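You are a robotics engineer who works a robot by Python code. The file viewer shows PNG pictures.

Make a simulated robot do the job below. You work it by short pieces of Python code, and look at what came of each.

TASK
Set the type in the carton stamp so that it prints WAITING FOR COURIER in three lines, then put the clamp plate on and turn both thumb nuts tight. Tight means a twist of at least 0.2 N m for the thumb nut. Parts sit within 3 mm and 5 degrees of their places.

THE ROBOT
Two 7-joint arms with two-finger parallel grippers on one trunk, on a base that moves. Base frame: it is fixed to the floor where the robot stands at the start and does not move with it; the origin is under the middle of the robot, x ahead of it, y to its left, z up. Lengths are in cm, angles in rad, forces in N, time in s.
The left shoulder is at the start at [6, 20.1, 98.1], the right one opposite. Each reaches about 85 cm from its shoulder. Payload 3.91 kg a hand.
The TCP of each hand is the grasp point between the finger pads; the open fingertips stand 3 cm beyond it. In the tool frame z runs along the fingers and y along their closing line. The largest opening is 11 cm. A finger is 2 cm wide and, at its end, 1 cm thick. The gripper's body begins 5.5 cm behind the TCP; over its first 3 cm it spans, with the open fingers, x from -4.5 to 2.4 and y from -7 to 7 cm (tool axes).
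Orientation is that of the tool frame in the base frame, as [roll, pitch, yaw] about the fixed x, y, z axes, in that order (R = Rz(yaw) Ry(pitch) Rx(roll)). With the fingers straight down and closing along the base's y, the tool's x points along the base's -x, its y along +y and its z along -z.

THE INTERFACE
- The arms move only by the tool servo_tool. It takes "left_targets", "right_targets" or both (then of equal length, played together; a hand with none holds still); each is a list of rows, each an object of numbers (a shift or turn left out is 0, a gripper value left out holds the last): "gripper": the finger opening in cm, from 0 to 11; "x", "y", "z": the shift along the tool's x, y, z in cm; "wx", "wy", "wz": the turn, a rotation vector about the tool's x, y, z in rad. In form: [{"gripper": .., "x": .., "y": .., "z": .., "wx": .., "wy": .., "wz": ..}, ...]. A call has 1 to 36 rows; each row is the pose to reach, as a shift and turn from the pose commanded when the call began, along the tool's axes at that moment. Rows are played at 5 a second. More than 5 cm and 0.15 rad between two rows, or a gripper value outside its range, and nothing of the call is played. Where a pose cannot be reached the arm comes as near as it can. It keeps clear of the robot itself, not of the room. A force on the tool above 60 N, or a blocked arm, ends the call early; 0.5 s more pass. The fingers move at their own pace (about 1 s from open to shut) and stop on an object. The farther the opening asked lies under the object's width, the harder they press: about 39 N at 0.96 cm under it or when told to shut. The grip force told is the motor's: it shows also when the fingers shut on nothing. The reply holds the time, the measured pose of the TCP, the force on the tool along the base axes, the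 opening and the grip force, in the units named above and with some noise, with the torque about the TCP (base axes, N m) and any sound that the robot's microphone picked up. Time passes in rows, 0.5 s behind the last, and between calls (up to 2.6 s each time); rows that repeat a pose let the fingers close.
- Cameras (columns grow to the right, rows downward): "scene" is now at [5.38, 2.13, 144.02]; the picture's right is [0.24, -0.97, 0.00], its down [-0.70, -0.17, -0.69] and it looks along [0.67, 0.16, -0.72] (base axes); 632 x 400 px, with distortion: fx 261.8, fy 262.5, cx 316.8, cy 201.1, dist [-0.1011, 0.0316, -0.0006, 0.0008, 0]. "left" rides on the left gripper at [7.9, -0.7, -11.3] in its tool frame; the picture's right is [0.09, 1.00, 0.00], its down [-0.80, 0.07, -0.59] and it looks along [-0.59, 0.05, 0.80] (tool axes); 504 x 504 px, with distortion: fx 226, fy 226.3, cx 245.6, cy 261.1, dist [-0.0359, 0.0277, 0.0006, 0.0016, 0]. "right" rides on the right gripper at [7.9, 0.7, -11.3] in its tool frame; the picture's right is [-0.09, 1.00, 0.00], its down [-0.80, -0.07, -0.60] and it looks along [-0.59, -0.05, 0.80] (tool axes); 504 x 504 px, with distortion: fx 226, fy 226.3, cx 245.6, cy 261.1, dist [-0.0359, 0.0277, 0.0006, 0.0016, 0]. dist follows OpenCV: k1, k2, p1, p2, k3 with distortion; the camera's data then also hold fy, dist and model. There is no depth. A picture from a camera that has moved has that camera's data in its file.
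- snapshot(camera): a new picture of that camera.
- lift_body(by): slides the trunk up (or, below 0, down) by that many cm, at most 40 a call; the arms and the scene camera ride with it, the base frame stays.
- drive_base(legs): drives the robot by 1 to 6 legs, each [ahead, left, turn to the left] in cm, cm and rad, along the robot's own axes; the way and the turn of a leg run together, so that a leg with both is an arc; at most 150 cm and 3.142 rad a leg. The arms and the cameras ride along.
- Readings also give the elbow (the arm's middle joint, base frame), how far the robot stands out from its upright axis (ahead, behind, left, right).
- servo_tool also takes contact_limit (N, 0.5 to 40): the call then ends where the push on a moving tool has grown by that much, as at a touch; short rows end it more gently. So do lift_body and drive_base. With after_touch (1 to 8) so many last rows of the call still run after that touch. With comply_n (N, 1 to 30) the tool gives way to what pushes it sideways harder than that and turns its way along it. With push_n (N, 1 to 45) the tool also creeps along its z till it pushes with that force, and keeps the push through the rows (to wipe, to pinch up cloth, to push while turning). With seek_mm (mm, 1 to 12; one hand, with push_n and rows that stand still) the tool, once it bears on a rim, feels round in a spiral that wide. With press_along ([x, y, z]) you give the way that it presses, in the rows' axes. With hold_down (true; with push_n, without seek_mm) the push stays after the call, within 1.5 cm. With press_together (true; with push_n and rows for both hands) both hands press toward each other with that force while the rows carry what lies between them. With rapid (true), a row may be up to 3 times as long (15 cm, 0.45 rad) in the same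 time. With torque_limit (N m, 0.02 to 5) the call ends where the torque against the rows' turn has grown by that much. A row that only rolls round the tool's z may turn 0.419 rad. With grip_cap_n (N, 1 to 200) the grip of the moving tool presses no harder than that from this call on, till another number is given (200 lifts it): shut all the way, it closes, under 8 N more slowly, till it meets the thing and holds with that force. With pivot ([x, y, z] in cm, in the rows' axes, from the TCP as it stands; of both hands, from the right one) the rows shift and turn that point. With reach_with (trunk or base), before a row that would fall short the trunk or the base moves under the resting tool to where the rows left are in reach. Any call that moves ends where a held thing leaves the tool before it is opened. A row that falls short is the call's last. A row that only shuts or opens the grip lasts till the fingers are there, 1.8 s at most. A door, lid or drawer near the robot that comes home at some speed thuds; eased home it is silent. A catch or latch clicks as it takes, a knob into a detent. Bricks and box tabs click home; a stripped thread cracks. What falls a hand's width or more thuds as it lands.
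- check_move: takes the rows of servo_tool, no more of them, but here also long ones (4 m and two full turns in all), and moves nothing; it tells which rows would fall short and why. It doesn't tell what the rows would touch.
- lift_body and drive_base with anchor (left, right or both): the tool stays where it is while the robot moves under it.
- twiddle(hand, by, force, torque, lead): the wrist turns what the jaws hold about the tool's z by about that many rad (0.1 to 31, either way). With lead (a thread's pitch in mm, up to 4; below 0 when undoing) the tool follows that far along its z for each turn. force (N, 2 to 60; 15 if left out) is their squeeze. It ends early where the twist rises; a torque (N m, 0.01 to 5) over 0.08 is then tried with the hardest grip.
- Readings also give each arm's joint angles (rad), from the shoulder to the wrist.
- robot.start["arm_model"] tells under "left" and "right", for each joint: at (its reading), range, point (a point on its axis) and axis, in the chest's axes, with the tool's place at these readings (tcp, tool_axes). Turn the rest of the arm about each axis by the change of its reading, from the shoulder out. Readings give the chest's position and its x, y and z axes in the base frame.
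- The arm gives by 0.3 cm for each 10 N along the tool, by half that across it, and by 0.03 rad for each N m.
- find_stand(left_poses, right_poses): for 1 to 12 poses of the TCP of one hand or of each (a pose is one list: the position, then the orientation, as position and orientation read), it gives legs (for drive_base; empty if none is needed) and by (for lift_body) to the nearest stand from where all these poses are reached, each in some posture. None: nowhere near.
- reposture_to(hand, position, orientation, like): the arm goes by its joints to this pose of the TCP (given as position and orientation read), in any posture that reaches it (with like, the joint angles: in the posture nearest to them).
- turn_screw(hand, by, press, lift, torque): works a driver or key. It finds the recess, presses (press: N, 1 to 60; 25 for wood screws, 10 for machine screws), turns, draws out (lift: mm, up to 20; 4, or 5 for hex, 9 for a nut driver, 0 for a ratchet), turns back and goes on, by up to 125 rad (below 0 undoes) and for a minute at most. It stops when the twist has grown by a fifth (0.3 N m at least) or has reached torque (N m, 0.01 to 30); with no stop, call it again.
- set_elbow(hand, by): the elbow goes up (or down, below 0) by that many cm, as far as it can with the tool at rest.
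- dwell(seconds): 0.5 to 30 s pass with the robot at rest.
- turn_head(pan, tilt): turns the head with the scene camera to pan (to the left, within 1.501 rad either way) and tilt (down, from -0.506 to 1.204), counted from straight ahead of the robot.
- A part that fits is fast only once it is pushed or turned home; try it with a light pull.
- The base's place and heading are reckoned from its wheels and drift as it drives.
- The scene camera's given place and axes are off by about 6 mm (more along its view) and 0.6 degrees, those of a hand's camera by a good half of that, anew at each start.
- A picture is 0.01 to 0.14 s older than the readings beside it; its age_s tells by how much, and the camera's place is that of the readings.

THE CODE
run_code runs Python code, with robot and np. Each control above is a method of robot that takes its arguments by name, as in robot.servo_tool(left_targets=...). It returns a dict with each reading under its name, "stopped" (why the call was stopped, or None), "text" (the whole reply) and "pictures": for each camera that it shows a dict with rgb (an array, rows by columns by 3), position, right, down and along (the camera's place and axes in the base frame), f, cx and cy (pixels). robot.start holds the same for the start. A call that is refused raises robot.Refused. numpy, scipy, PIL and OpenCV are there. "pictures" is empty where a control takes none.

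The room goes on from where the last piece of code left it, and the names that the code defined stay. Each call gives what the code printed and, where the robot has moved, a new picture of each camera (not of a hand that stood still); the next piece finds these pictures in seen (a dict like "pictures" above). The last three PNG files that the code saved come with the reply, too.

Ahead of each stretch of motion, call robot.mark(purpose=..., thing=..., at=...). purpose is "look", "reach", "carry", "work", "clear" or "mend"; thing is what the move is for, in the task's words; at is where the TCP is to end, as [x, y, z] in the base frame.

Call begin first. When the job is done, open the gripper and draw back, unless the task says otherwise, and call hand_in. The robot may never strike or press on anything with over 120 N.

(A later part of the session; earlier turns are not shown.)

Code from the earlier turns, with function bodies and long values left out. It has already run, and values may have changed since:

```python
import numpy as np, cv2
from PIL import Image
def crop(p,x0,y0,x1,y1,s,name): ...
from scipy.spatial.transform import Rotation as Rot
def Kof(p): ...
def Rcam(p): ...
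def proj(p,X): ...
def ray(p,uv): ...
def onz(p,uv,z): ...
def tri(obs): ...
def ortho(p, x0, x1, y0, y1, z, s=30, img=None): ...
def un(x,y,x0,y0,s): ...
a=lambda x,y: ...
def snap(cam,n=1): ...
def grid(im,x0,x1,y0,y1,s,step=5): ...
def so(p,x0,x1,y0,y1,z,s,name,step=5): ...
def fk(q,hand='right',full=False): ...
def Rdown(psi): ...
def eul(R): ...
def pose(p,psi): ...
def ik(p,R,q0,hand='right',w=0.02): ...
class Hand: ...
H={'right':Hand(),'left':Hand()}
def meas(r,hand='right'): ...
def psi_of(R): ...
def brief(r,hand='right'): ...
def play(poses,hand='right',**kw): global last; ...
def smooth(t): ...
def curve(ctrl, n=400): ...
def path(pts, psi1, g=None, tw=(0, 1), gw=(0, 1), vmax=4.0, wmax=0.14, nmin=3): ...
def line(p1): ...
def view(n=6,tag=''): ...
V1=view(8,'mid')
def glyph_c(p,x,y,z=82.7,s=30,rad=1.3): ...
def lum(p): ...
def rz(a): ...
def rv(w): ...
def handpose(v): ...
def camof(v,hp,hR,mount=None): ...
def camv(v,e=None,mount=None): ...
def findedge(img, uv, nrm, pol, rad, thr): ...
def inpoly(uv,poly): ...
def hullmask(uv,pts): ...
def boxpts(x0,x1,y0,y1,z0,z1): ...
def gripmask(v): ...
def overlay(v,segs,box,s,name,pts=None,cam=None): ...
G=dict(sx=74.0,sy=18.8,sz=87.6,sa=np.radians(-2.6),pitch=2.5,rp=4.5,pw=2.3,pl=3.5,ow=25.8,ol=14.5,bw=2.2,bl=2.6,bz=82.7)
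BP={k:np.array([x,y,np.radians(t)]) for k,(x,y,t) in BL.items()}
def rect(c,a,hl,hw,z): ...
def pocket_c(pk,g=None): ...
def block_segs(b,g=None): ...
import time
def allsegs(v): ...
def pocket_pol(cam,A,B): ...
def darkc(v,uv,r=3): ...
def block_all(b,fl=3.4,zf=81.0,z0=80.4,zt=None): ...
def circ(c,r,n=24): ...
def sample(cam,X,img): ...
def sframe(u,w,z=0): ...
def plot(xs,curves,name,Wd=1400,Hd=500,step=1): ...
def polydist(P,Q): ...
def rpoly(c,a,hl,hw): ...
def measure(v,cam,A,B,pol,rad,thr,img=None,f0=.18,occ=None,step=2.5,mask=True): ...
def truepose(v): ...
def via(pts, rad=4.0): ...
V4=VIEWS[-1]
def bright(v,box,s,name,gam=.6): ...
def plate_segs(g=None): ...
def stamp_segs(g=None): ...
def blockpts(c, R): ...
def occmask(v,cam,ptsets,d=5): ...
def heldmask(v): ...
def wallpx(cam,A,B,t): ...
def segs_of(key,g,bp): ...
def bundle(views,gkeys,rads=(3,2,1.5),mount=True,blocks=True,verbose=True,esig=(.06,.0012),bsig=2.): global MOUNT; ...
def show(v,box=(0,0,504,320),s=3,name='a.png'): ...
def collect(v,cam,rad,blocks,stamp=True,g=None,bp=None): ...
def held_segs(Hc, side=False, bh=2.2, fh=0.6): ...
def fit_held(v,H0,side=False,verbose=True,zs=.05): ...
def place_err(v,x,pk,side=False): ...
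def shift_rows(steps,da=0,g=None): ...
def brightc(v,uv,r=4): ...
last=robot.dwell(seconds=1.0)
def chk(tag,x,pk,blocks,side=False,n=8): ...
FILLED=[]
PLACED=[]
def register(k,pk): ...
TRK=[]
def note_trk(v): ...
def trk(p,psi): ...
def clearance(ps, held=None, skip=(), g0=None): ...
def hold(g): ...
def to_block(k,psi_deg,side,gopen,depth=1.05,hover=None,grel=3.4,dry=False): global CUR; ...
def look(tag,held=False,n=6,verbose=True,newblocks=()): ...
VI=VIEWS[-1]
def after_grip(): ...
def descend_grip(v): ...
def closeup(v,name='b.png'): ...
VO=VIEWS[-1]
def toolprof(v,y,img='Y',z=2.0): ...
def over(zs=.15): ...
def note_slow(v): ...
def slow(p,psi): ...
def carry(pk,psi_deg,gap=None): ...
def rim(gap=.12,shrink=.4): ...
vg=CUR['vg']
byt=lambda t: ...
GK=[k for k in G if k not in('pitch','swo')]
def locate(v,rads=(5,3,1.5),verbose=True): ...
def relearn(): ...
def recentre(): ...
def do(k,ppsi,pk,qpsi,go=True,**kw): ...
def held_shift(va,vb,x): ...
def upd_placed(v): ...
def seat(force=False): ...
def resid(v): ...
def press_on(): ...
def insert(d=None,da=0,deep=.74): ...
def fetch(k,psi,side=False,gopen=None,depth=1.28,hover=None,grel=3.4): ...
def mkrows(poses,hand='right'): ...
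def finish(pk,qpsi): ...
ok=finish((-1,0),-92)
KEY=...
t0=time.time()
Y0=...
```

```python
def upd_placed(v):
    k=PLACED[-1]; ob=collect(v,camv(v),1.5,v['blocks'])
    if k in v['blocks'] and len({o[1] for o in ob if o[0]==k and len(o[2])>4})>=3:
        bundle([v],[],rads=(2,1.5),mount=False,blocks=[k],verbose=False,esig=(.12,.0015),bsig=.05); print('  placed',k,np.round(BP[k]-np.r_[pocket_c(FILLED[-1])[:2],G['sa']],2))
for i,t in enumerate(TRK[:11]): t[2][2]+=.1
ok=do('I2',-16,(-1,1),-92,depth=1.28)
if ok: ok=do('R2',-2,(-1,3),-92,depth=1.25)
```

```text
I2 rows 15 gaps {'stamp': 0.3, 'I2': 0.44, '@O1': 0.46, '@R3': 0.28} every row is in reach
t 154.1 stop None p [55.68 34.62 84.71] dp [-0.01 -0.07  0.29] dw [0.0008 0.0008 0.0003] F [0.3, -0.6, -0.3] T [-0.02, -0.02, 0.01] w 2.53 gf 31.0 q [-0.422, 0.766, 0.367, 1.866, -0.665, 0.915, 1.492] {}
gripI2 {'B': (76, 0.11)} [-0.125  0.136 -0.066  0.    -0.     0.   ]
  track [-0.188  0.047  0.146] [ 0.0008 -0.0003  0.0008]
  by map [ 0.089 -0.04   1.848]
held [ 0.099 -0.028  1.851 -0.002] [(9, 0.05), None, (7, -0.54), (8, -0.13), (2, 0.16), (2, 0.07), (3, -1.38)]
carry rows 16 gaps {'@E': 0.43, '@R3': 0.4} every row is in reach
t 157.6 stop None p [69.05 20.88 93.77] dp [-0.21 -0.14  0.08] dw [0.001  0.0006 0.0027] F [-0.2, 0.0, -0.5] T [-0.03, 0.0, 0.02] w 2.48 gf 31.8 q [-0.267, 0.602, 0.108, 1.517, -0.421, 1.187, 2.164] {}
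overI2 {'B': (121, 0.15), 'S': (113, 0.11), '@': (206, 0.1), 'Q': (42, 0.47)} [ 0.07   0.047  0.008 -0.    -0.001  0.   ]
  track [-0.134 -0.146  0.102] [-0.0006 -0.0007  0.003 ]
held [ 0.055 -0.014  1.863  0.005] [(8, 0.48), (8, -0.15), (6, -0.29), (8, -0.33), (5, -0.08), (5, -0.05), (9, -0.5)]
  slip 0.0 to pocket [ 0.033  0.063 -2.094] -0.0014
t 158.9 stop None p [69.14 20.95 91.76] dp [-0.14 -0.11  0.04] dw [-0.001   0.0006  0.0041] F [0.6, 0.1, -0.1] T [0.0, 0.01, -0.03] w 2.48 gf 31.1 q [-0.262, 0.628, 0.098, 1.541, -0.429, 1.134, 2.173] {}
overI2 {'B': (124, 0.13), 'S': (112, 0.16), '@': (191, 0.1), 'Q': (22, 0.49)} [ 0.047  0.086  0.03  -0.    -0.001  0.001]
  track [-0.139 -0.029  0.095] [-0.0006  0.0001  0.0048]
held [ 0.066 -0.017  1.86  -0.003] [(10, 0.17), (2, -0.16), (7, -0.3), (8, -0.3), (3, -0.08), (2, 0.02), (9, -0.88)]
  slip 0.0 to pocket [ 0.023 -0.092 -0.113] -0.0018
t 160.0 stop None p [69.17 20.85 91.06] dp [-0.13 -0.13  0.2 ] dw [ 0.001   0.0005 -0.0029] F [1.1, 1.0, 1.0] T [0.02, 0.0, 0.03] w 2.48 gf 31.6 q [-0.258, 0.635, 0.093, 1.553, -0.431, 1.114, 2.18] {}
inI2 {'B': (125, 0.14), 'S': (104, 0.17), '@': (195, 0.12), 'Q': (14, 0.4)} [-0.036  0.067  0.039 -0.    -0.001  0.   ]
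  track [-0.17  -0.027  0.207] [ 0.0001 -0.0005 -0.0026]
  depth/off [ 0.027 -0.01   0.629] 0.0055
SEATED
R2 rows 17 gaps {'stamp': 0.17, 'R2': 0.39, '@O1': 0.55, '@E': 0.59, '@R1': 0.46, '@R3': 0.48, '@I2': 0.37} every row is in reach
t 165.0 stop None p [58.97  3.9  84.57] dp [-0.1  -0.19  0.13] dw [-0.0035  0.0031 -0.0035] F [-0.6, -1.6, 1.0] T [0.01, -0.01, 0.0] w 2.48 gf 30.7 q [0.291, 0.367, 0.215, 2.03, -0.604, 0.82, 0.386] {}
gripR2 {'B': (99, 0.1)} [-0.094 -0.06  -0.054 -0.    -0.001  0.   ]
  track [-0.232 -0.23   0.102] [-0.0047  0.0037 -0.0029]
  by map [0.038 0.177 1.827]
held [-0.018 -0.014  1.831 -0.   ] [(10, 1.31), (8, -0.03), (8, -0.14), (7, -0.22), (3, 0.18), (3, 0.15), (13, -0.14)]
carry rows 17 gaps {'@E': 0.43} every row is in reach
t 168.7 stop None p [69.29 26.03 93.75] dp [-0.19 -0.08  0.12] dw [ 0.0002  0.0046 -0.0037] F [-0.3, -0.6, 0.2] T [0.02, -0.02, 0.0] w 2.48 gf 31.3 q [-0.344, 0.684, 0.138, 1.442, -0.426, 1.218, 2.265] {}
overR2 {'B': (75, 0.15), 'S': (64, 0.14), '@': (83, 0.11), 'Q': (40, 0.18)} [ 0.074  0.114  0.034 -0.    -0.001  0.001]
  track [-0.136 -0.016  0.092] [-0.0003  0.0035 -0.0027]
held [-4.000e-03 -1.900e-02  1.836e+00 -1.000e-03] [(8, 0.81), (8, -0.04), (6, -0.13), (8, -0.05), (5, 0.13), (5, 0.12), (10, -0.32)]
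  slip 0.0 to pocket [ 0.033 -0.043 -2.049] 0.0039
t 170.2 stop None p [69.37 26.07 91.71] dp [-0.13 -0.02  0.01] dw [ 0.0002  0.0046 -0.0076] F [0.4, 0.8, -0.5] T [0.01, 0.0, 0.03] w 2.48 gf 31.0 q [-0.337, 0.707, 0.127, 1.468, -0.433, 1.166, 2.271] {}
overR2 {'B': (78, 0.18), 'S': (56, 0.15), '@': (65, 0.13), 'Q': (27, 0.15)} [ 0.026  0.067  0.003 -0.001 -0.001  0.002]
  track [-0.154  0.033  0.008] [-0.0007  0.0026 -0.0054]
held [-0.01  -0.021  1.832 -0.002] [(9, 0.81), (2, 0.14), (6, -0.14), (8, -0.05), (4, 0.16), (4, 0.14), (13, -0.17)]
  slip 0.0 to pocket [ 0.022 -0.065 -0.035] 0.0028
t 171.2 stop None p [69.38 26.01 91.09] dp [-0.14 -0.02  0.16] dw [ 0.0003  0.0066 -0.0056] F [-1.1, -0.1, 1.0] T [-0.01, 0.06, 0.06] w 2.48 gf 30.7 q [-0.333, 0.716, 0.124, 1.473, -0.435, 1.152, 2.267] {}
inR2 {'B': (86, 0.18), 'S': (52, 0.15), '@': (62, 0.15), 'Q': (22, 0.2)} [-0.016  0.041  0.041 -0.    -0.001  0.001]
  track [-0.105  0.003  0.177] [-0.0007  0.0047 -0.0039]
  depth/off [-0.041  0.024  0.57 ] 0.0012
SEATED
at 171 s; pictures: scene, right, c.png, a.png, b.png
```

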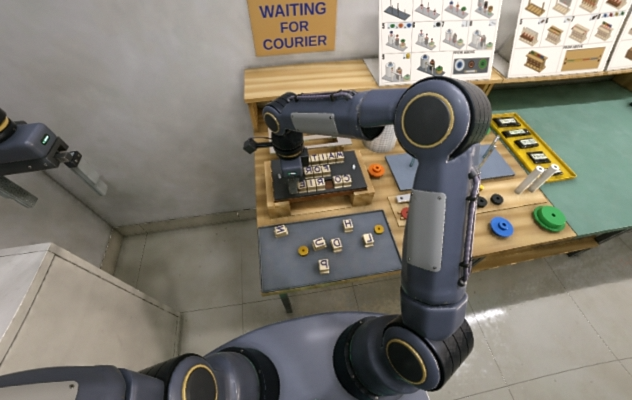

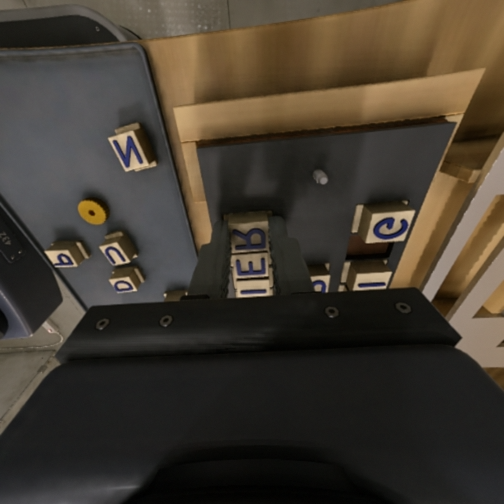

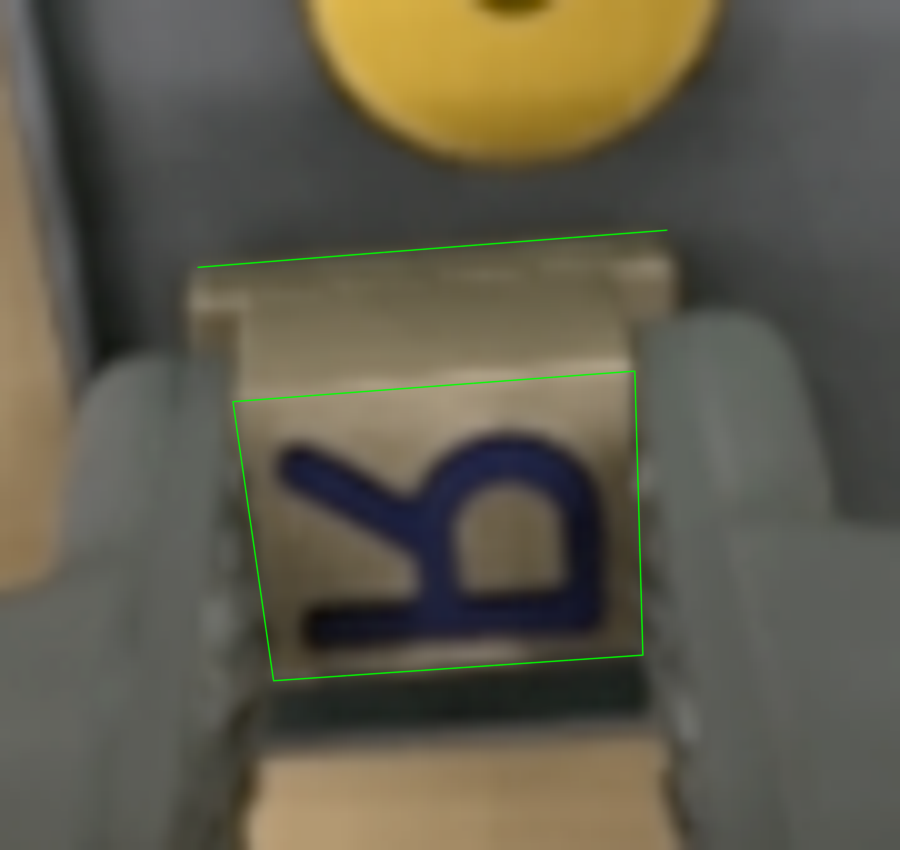

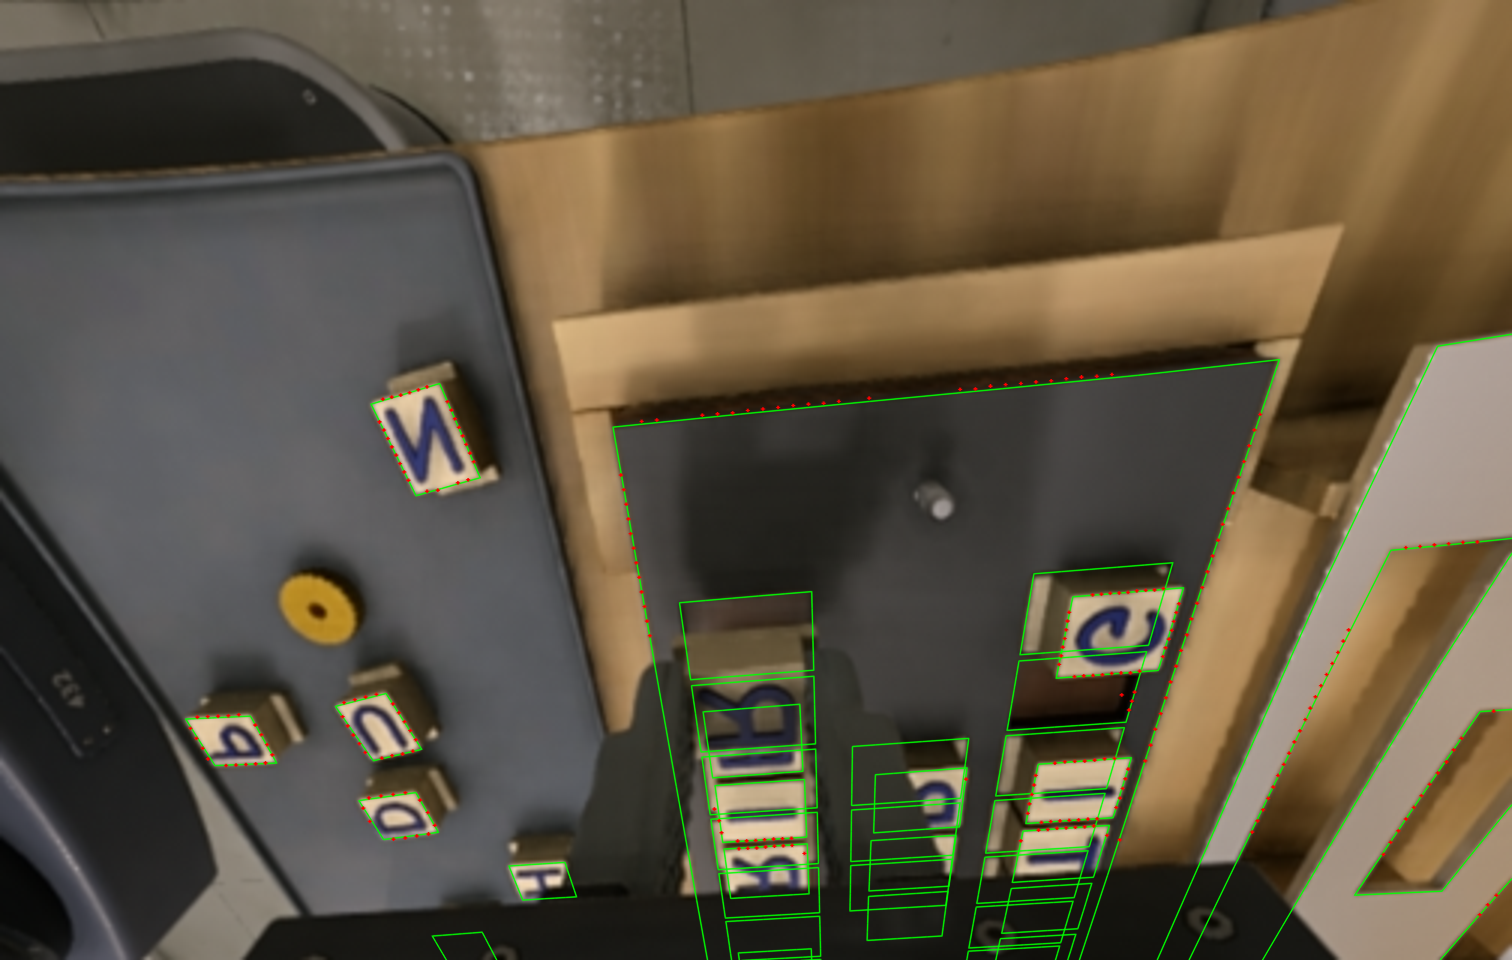

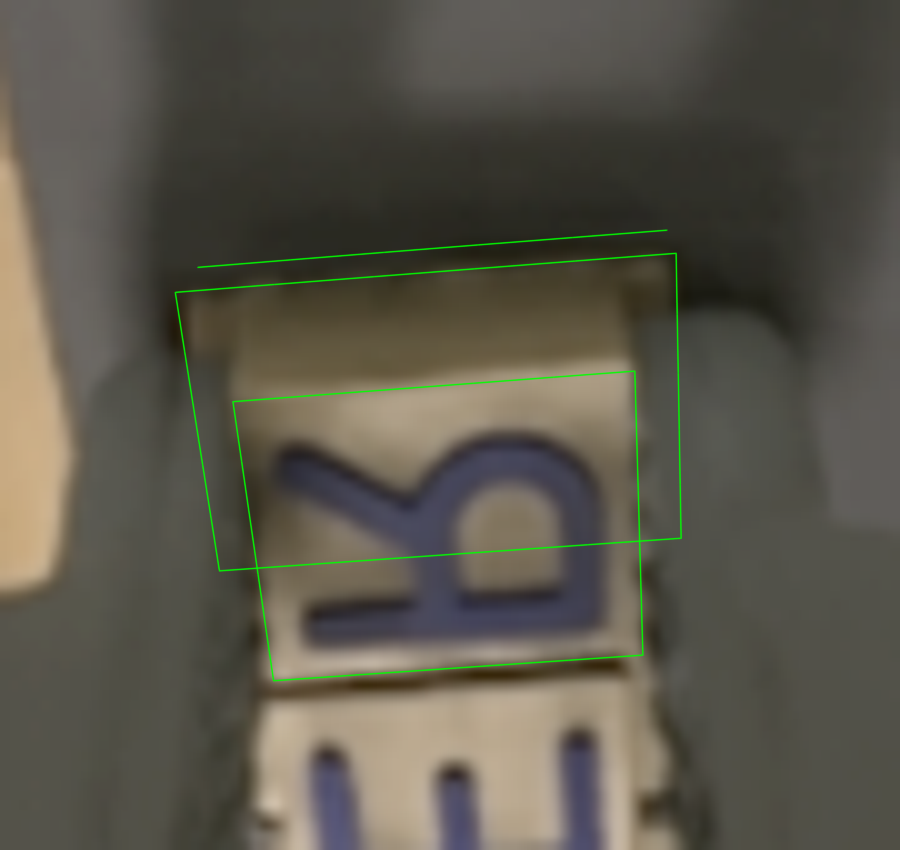

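```python
insert.__defaults__=(None,0,.78)
ok=do('N',5,(1,2),88,depth=1.28)
if ok: ok=do('U',7,(-1,-1),88,depth=1.28)
```

```text
N rows 18 gaps {'stamp': 0.23, 'N': 0.42, '@E': 0.51, '@R2': 0.37} every row is in reach
t 176.1 stop None p [60.45 31.14 84.53] dp [-0.06 -0.17  0.13] dw [ 0.0033  0.0034 -0.0007] F [0.1, -0.5, 0.7] T [0.03, 0.02, 0.0] w 2.48 gf 31.3 q [-0.229, 0.791, 0.452, 1.787, -0.744, 0.986, 1.023] {}
gripN {'B': (52, 0.13)} [-0.088  0.127 -0.044  0.    -0.    -0.   ]
  track [-0.133 -0.037  0.101] [ 0.0033  0.0025 -0.0001]
  by map [0.113 0.067 1.78 ]
held [ 0.047 -0.027  1.79  -0.   ] [(10, 1.04), (9, -0.06), (8, -0.14), (7, -0.4), (3, 0.01), (3, 0.15), (13, -0.36)]
carry rows 16 gaps {'@G': 0.27, '@I3': 0.4} every row is in reach
t 179.8 stop None p [78.54 23.02 93.66] dp [-0.05 -0.19  0.08] dw [-0.002  -0.0005 -0.0035] F [0.2, 0.3, -0.3] T [0.03, 0.0, 0.02] w 2.48 gf 30.8 q [0.009, 0.974, 0.721, 1.047, -0.885, 1.522, -0.857] {}
overN {'S': (77, 0.07), '@': (468, 0.17), 'Q': (87, 0.13)} [ 0.033  0.102  0.038 -0.001 -0.    -0.001]
  track [-0.081 -0.046  0.146] [-0.0022 -0.0001 -0.004 ]
held [ 0.045 -0.008  1.794 -0.002] [(1, 1.45), (5, -0.03), (8, -0.12), (4, -0.11), (5, 0.05), (5, -0.01), (13, -0.04)]
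  slip 0.0 to pocket [-0.017  0.048 -2.087] 0.0038
t 181.0 stop None p [78.5  23.17 91.69] dp [-0.08 -0.07  0.08] dw [-0.002  -0.0005 -0.0073] F [0.3, 1.0, -0.5] T [0.0, 0.0, -0.04] w 2.48 gf 31.8 q [0.023, 0.99, 0.707, 1.084, -0.894, 1.475, -0.843] {}
overN {'S': (56, 0.16), '@': (498, 0.19), 'Q': (87, 0.14)} [ 0.007  0.059  0.019 -0.002 -0.001 -0.002]
  track [-0.117 -0.013  0.048] [-0.0037 -0.0017 -0.0081]
held [ 8.800e-02 -8.000e-03  1.789e+00 -1.000e-03] [(9, 0.25), (8, 0.5), (8, -0.13), (7, -0.21), (3, -0.33), (2, -0.05), None]
  slip 0.0 to pocket [ 0.023 -0.011 -0.022] 0.0041
t 182.1 stop None p [78.35 23.16 90.94] dp [-0.25 -0.08  0.13] dw [-0.0028  0.0047  0.0016] F [-1.3, -1.1, 2.6] T [-0.06, 0.1, -0.02] w 2.48 gf 31.1 q [0.024, 1.004, 0.702, 1.08, -0.895, 1.468, -0.853] {}
inN {'S': (58, 0.17), '@': (512, 0.21), 'Q': (83, 0.16)} [ 0.178  0.092 -0.06  -0.002 -0.001 -0.001]
  track [-0.076  0.026  0.118] [-0.0051  0.004   0.0008]
  depth/off [-0.019 -0.038  0.71 ] -0.0048
SEATED
  placed @R2 [ 0.04 -0.01 -0.  ]
U rows 16 gaps {'stamp': 0.11, 'U': 0.43, 'D': 0.21, '@G': 0.4, '@R1': 0.56, '@I3': 0.54, '@N': 0.27, 'n1': 0.31} every row is in reach
t 186.8 stop None p [54.59 21.79 84.58] dp [ 0.01 -0.12  0.17] dw [-0.0011  0.0039 -0.0018] F [0.3, 0.5, 0.5] T [-0.01, -0.02, -0.02] w 2.48 gf 30.8 q [-0.002, 0.543, 0.511, 2.129, -0.773, 0.874, 0.962] {}
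gripU {'B': (150, 0.1)} [-0.181  0.035 -0.131  0.     0.001  0.001]
  track [-0.177 -0.094  0.093] [-0.0018  0.0044 -0.0008]
  by map [0.059 0.076 1.781]
held [ 0.022 -0.022  1.791 -0.007] [(10, 0.55), None, (8, -0.37), (8, -0.09), (3, 0.03), (3, -0.21), (13, -0.27)]
carry rows 16 gaps {'@O2': 0.39, '@R3': 0.32} every row is in reach
t 190.3 stop None p [68.74 16.   93.71] dp [-0.28 -0.08  0.12] dw [ 0.0011  0.0016 -0.0024] F [-0.5, -0.8, -0.6] T [-0.01, 0.04, 0.02] w 2.48 gf 31.5 q [0.278, 0.656, 0.784, 1.566, -0.789, 1.346, -0.812] {}
overU {'B': (116, 0.12), 'S': (74, 0.11), '@': (257, 0.11), 'Q': (56, 0.21)} [-0.004  0.001  0.013  0.    -0.     0.   ]
  track [-0.275 -0.029  0.143] [ 0.0007  0.0005 -0.0014]
held [ 0.023 -0.014  1.803 -0.005] [(1, 0.81), (8, -0.21), (8, -0.18), (6, -0.46), (5, -0.09), (5, -0.04), (13, -0.08)]
  slip 0.0 to pocket [ 0.17   0.015 -2.095] 0.0003
t 191.8 stop None p [68.87 15.92 91.64] dp [-0.26 -0.16  0.03] dw [ 0.0011  0.0016 -0.0027] F [0.1, -0.4, -0.3] T [0.0, 0.02, -0.01] w 2.48 gf 31.0 q [0.297, 0.691, 0.787, 1.588, -0.826, 1.309, -0.792] {}
overU {'B': (119, 0.12), 'S': (73, 0.14), '@': (240, 0.09), 'Q': (42, 0.25)} [-0.041  0.049  0.023  0.001 -0.     0.   ]
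  track [-0.219 -0.126  0.074] [ 0.0016  0.0006 -0.002 ]
held [ 0.064 -0.013  1.796 -0.004] [(10, 0.14), (7, 0.38), (8, -0.18), (7, -0.45), (3, -0.13), (3, -0.16), (4, -0.03)]
  slip 0.0 to pocket [ 0.011  0.1   -0.051] 0.0006
OFF at the rim
at 192 s; pictures: scene, right, c.png, a.png, b.png
```

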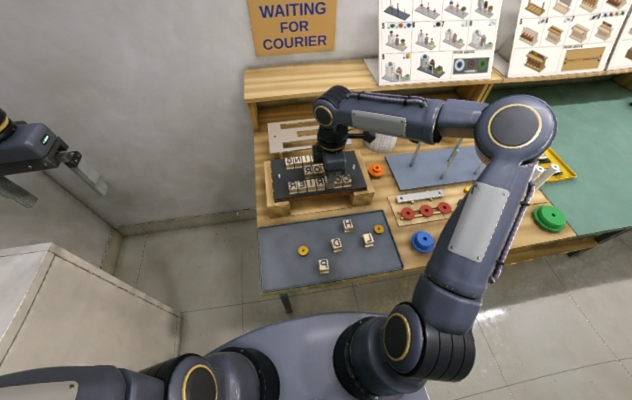

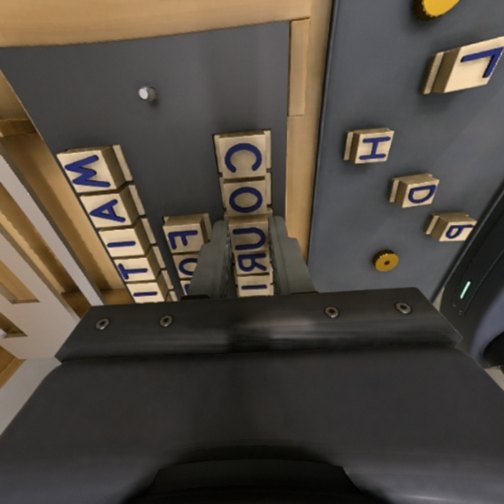

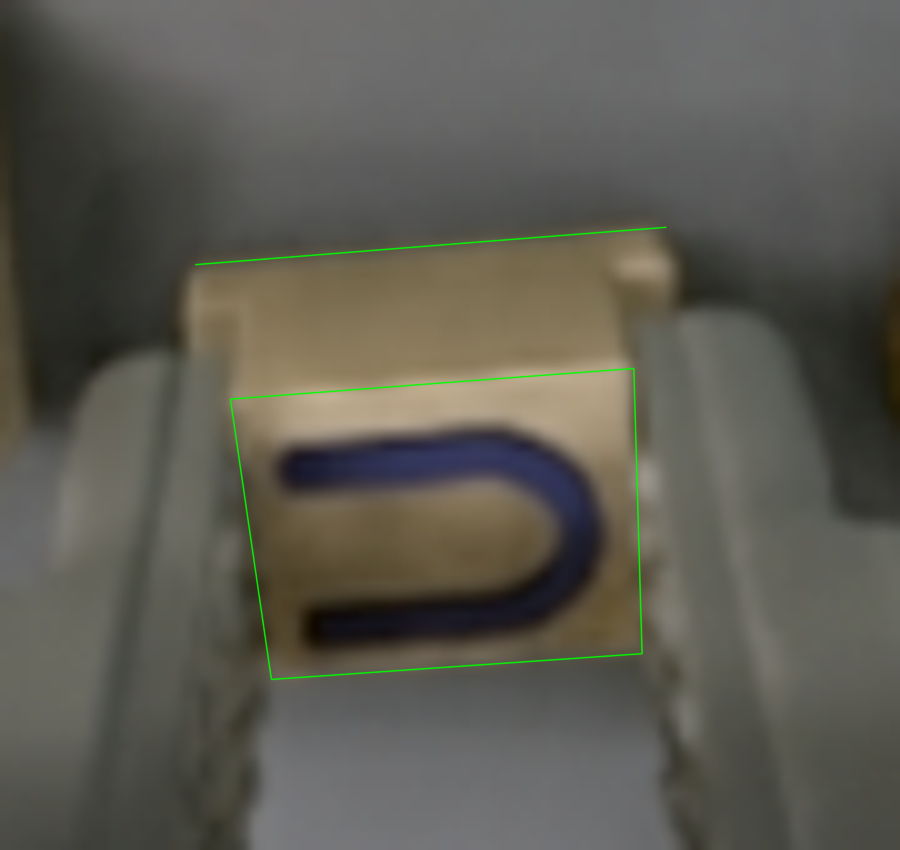

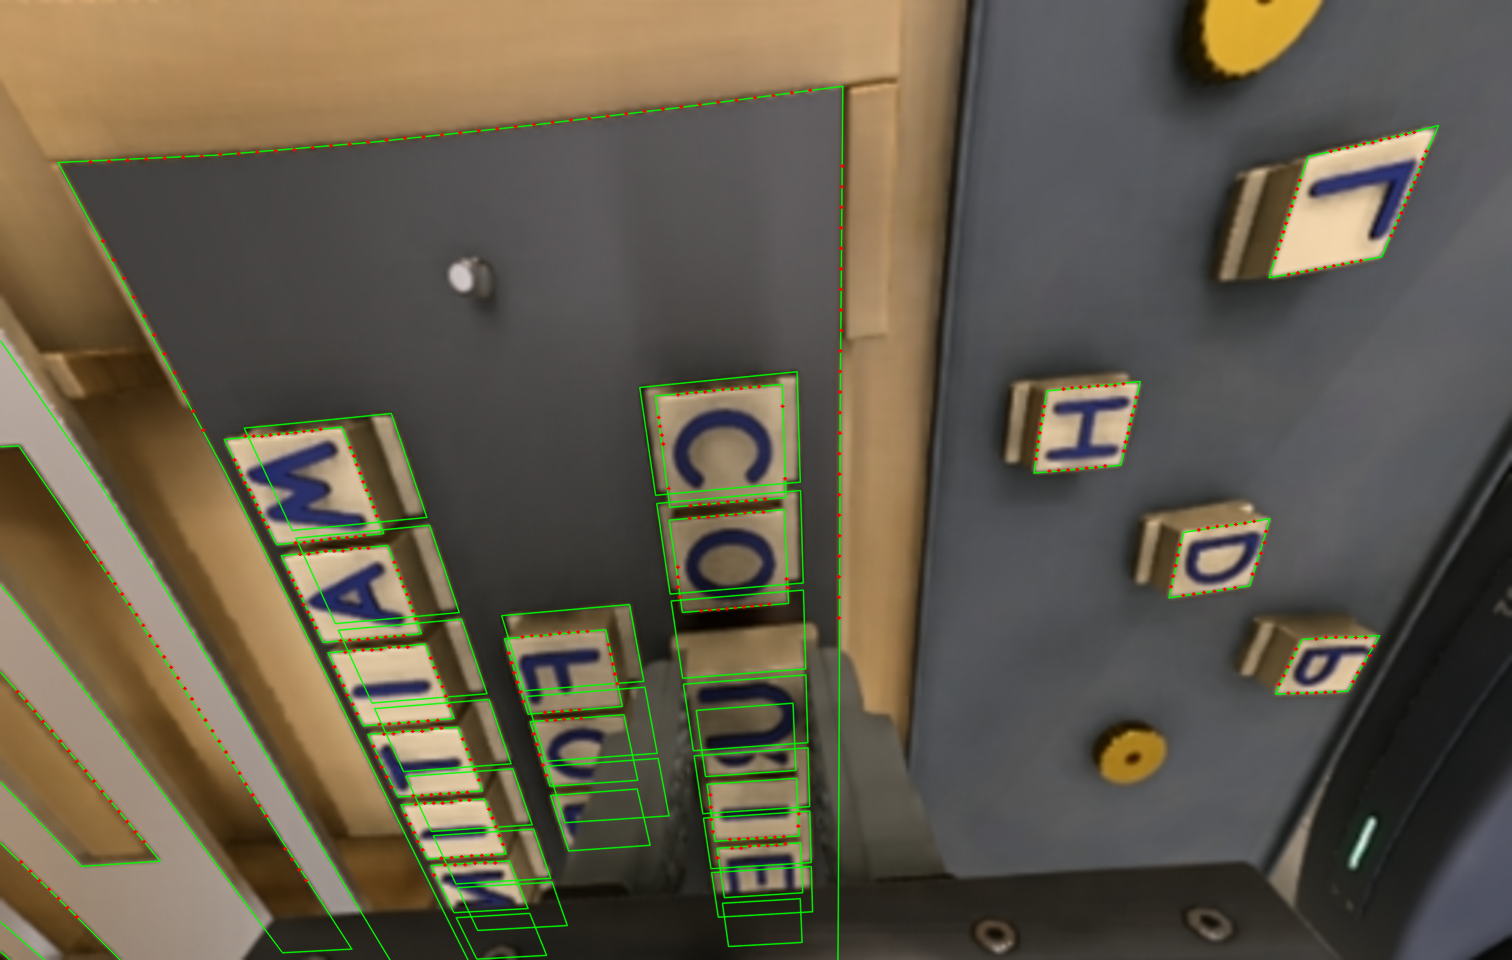

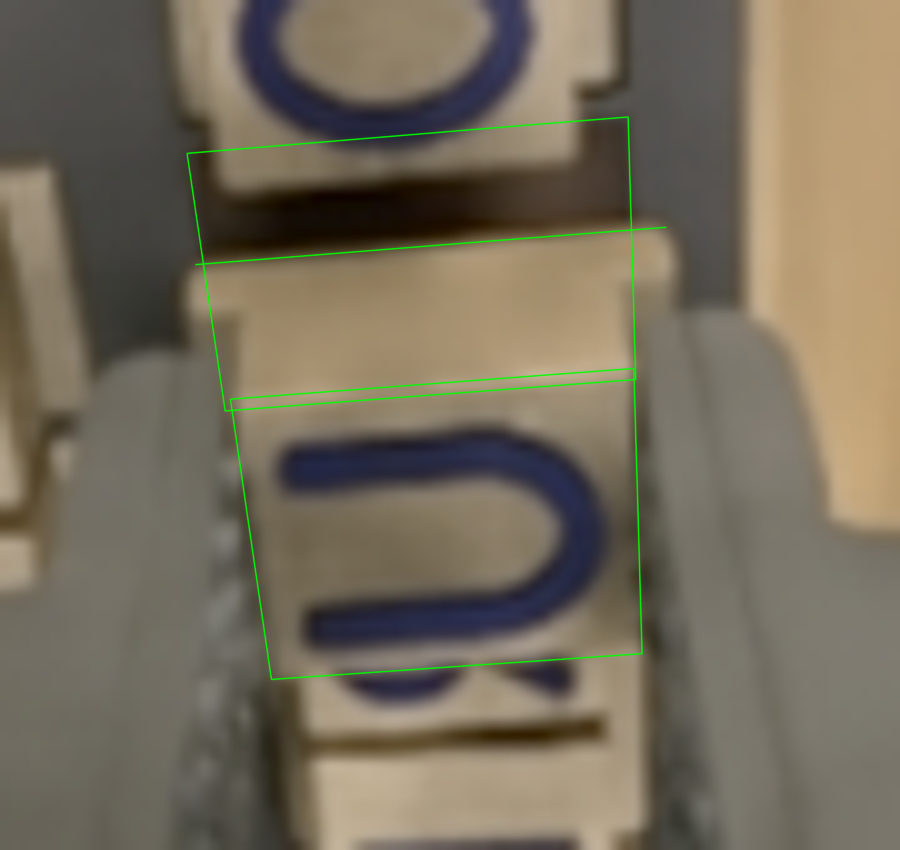

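```python
CUR['d'][1]=.075; ok=seat(force=True)
print(last['right_elbow'])
```

```text
t 193.1 stop None p [69.08 16.   90.85] dp [-0.06 -0.16  0.07] dw [-0.0008  0.0056 -0.0027] F [-2.0, -1.0, 4.1] T [0.03, 0.06, 0.01] w 2.48 gf 31.6 q [0.293, 0.705, 0.777, 1.592, -0.834, 1.299, -0.785] {}
inU {'B': (114, 0.09), 'S': (67, 0.13), '@': (246, 0.12), 'Q': (32, 0.18)} [-0.012  0.061 -0.005  0.    -0.003 -0.001]
  track [-0.185 -0.11   0.16 ] [ 0.0005  0.0025 -0.0031]
  depth/off [-0.026  0.008  0.695] 0.0017
SEATED
[46.86, -4.6, 119.84]
at 193 s; pictures: scene, right, b.png
```

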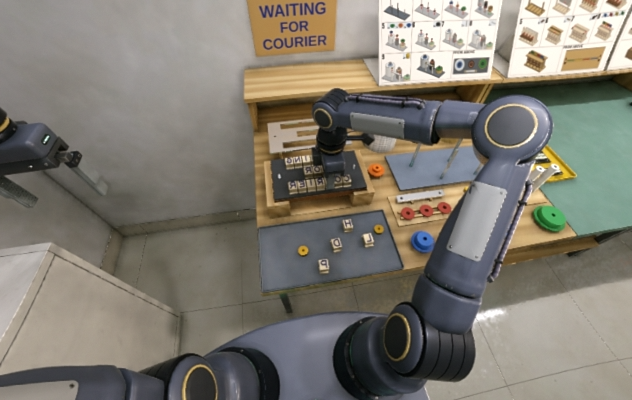

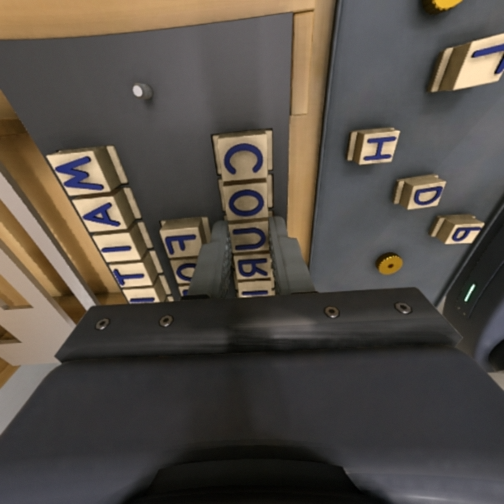

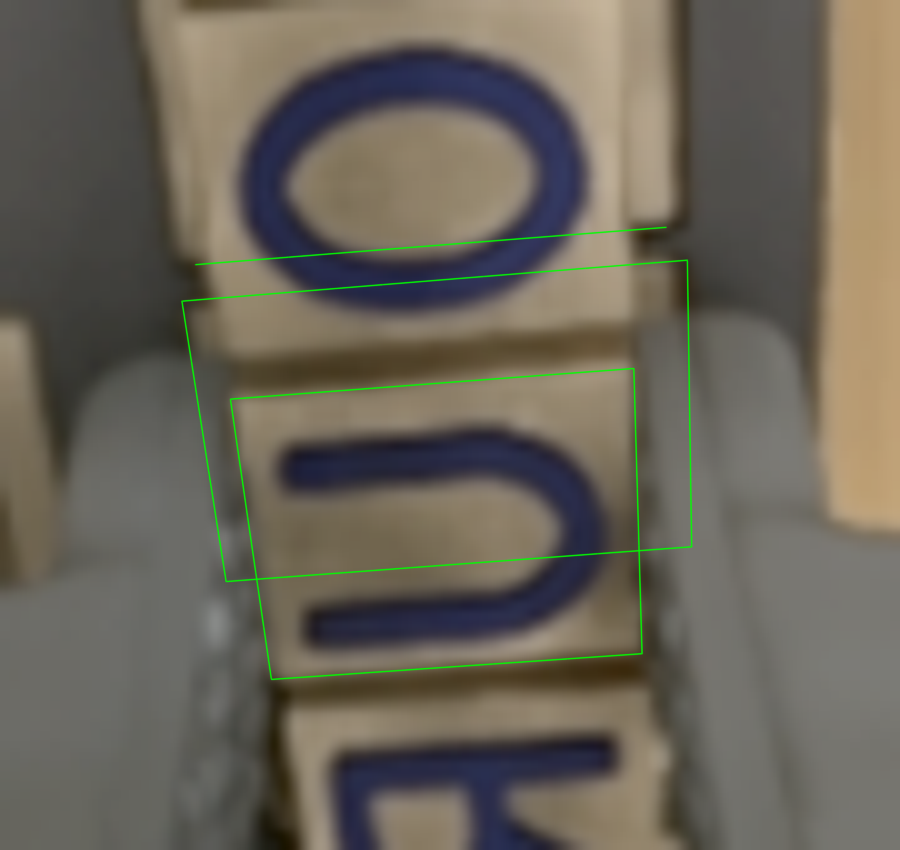

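```python
toS=lambda X:(np.array(X)-pocket_c((0,0)))@rz(G['sa'])
toQ=lambda X:(np.array(X)-[G['px'],G['py'],G['pz']])@rz(G['pa'])
vs={t:byt(t)[0] for t in('hovP_W','overI1','overO1','overF','overT','overA','overU','overR2','overG','overI3','overC','overR3','overO2')}
for v in vs.values(): locate(v,verbose=False)
def patch(v,X,r=16,s=8,marks=()):
    c=camv(v); u=proj(c,X)[0]; x0,y0=int(round(u[0]))-r,int(round(u[1]))-r
    im=np.array(Image.fromarray(v['rgb']).crop((x0,y0,x0+2*r,y0+2*r)).resize((2*r*s,2*r*s),Image.BICUBIC))
    for A,B in marks:
        q=(proj(c,[A,B])-[x0,y0]+.5)*s-.5; cv2.line(im,tuple(np.round(q[0]*16).astype(int)),tuple(np.round(q[1]*16).astype(int)),(0,255,0),1,cv2.LINE_AA,4)
    cv2.putText(im,v['tag'],(2,12),0,.45,(255,0,0)); return im
ST={}
for nm,s_,tags in(('r',-1,('hovP_W','overF','overA','overU','overI1')),('l',1,('overT','overR2','overO1'))):
    ob=[]
    g={'hovP_W':(317.5,181),'overF':(237,80),'overA':(316.3,125.2),'overU':(154,92),'overI1':(115,171.5),'overT':(139,35.5),'overR2':(313,168.7),'overO1':(402.5,222.5)}
    for t in tags: ob.append((camv(vs[t]),brightc(vs[t],g[t],3.5) if t!='overO1' else np.array(g[t])))
    X,e=tri(ob); ST[nm]=X; print(nm,np.round(X,3),np.round(toS(X),3),e)
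rows=[]
for nm,tags in(('r',('hovP_W','overA','overU','overI1','overO1')),('l',('overT','overR2','overO1','overI1','overO2'))):
    X=ST[nm]; B=np.r_[X[:2],G['sz']]
    rows.append(np.hstack([patch(vs[t],(X+B)/2,marks=circ(X,.25)+circ(B,.25)) for t in tags]))
Image.fromarray(np.vstack(rows)).save('a.png')
```

```text
r [73.219  7.47  89.123] [-1.000e-02 -1.089e+01  1.427e+00] [array([-0.1,  0.1]), array([-0.1, -0.3]), array([0. , 0.3]), array([ 0. , -0.2]), array([ 0., -0.])]
l [74.086 29.228 88.983] [-0.033 10.885  1.287] [array([0.4, 0.8]), array([-0.7, -0.4]), array([0.1, 0.7])]
at 193 s; pictures: a.png
```

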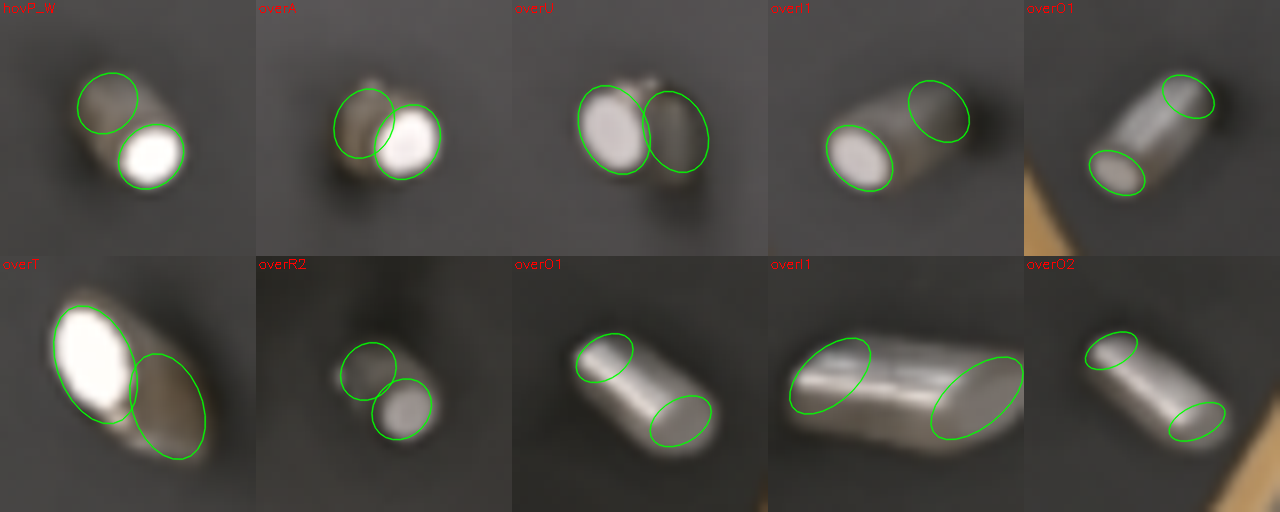

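```python
ST['r']=pocket_c((0,0))+rz(G['sa'])@[0,-10.9,1.42]; ST['l']=pocket_c((0,0))+rz(G['sa'])@[0,10.9,1.42]
Q=lambda x,y,z=0:np.array([G['px'],G['py'],G['pz']])+rz(G['pa'])@[x,y,z]
def plate_all(t=.4,hs=.35):
    top=plate_segs()+rect(Q(0,-10.9),G['pa'],hs,hs,G['pz'])+rect(Q(0,10.9),G['pa'],hs,hs,G['pz'])
    return top+[(A-[0,0,t],B-[0,0,t]) for A,B in top]
overlay(vs['overA'],plate_all(),(0,90,200,300),6,'a.png')
overlay(vs['overT'],plate_all(),(280,0,504,300),4,'b.png')
overlay(vs['overG'],plate_all(),(0,150,220,310),6,'c.png')
```

```text
at 193 s; pictures: a.png, b.png, c.png
```

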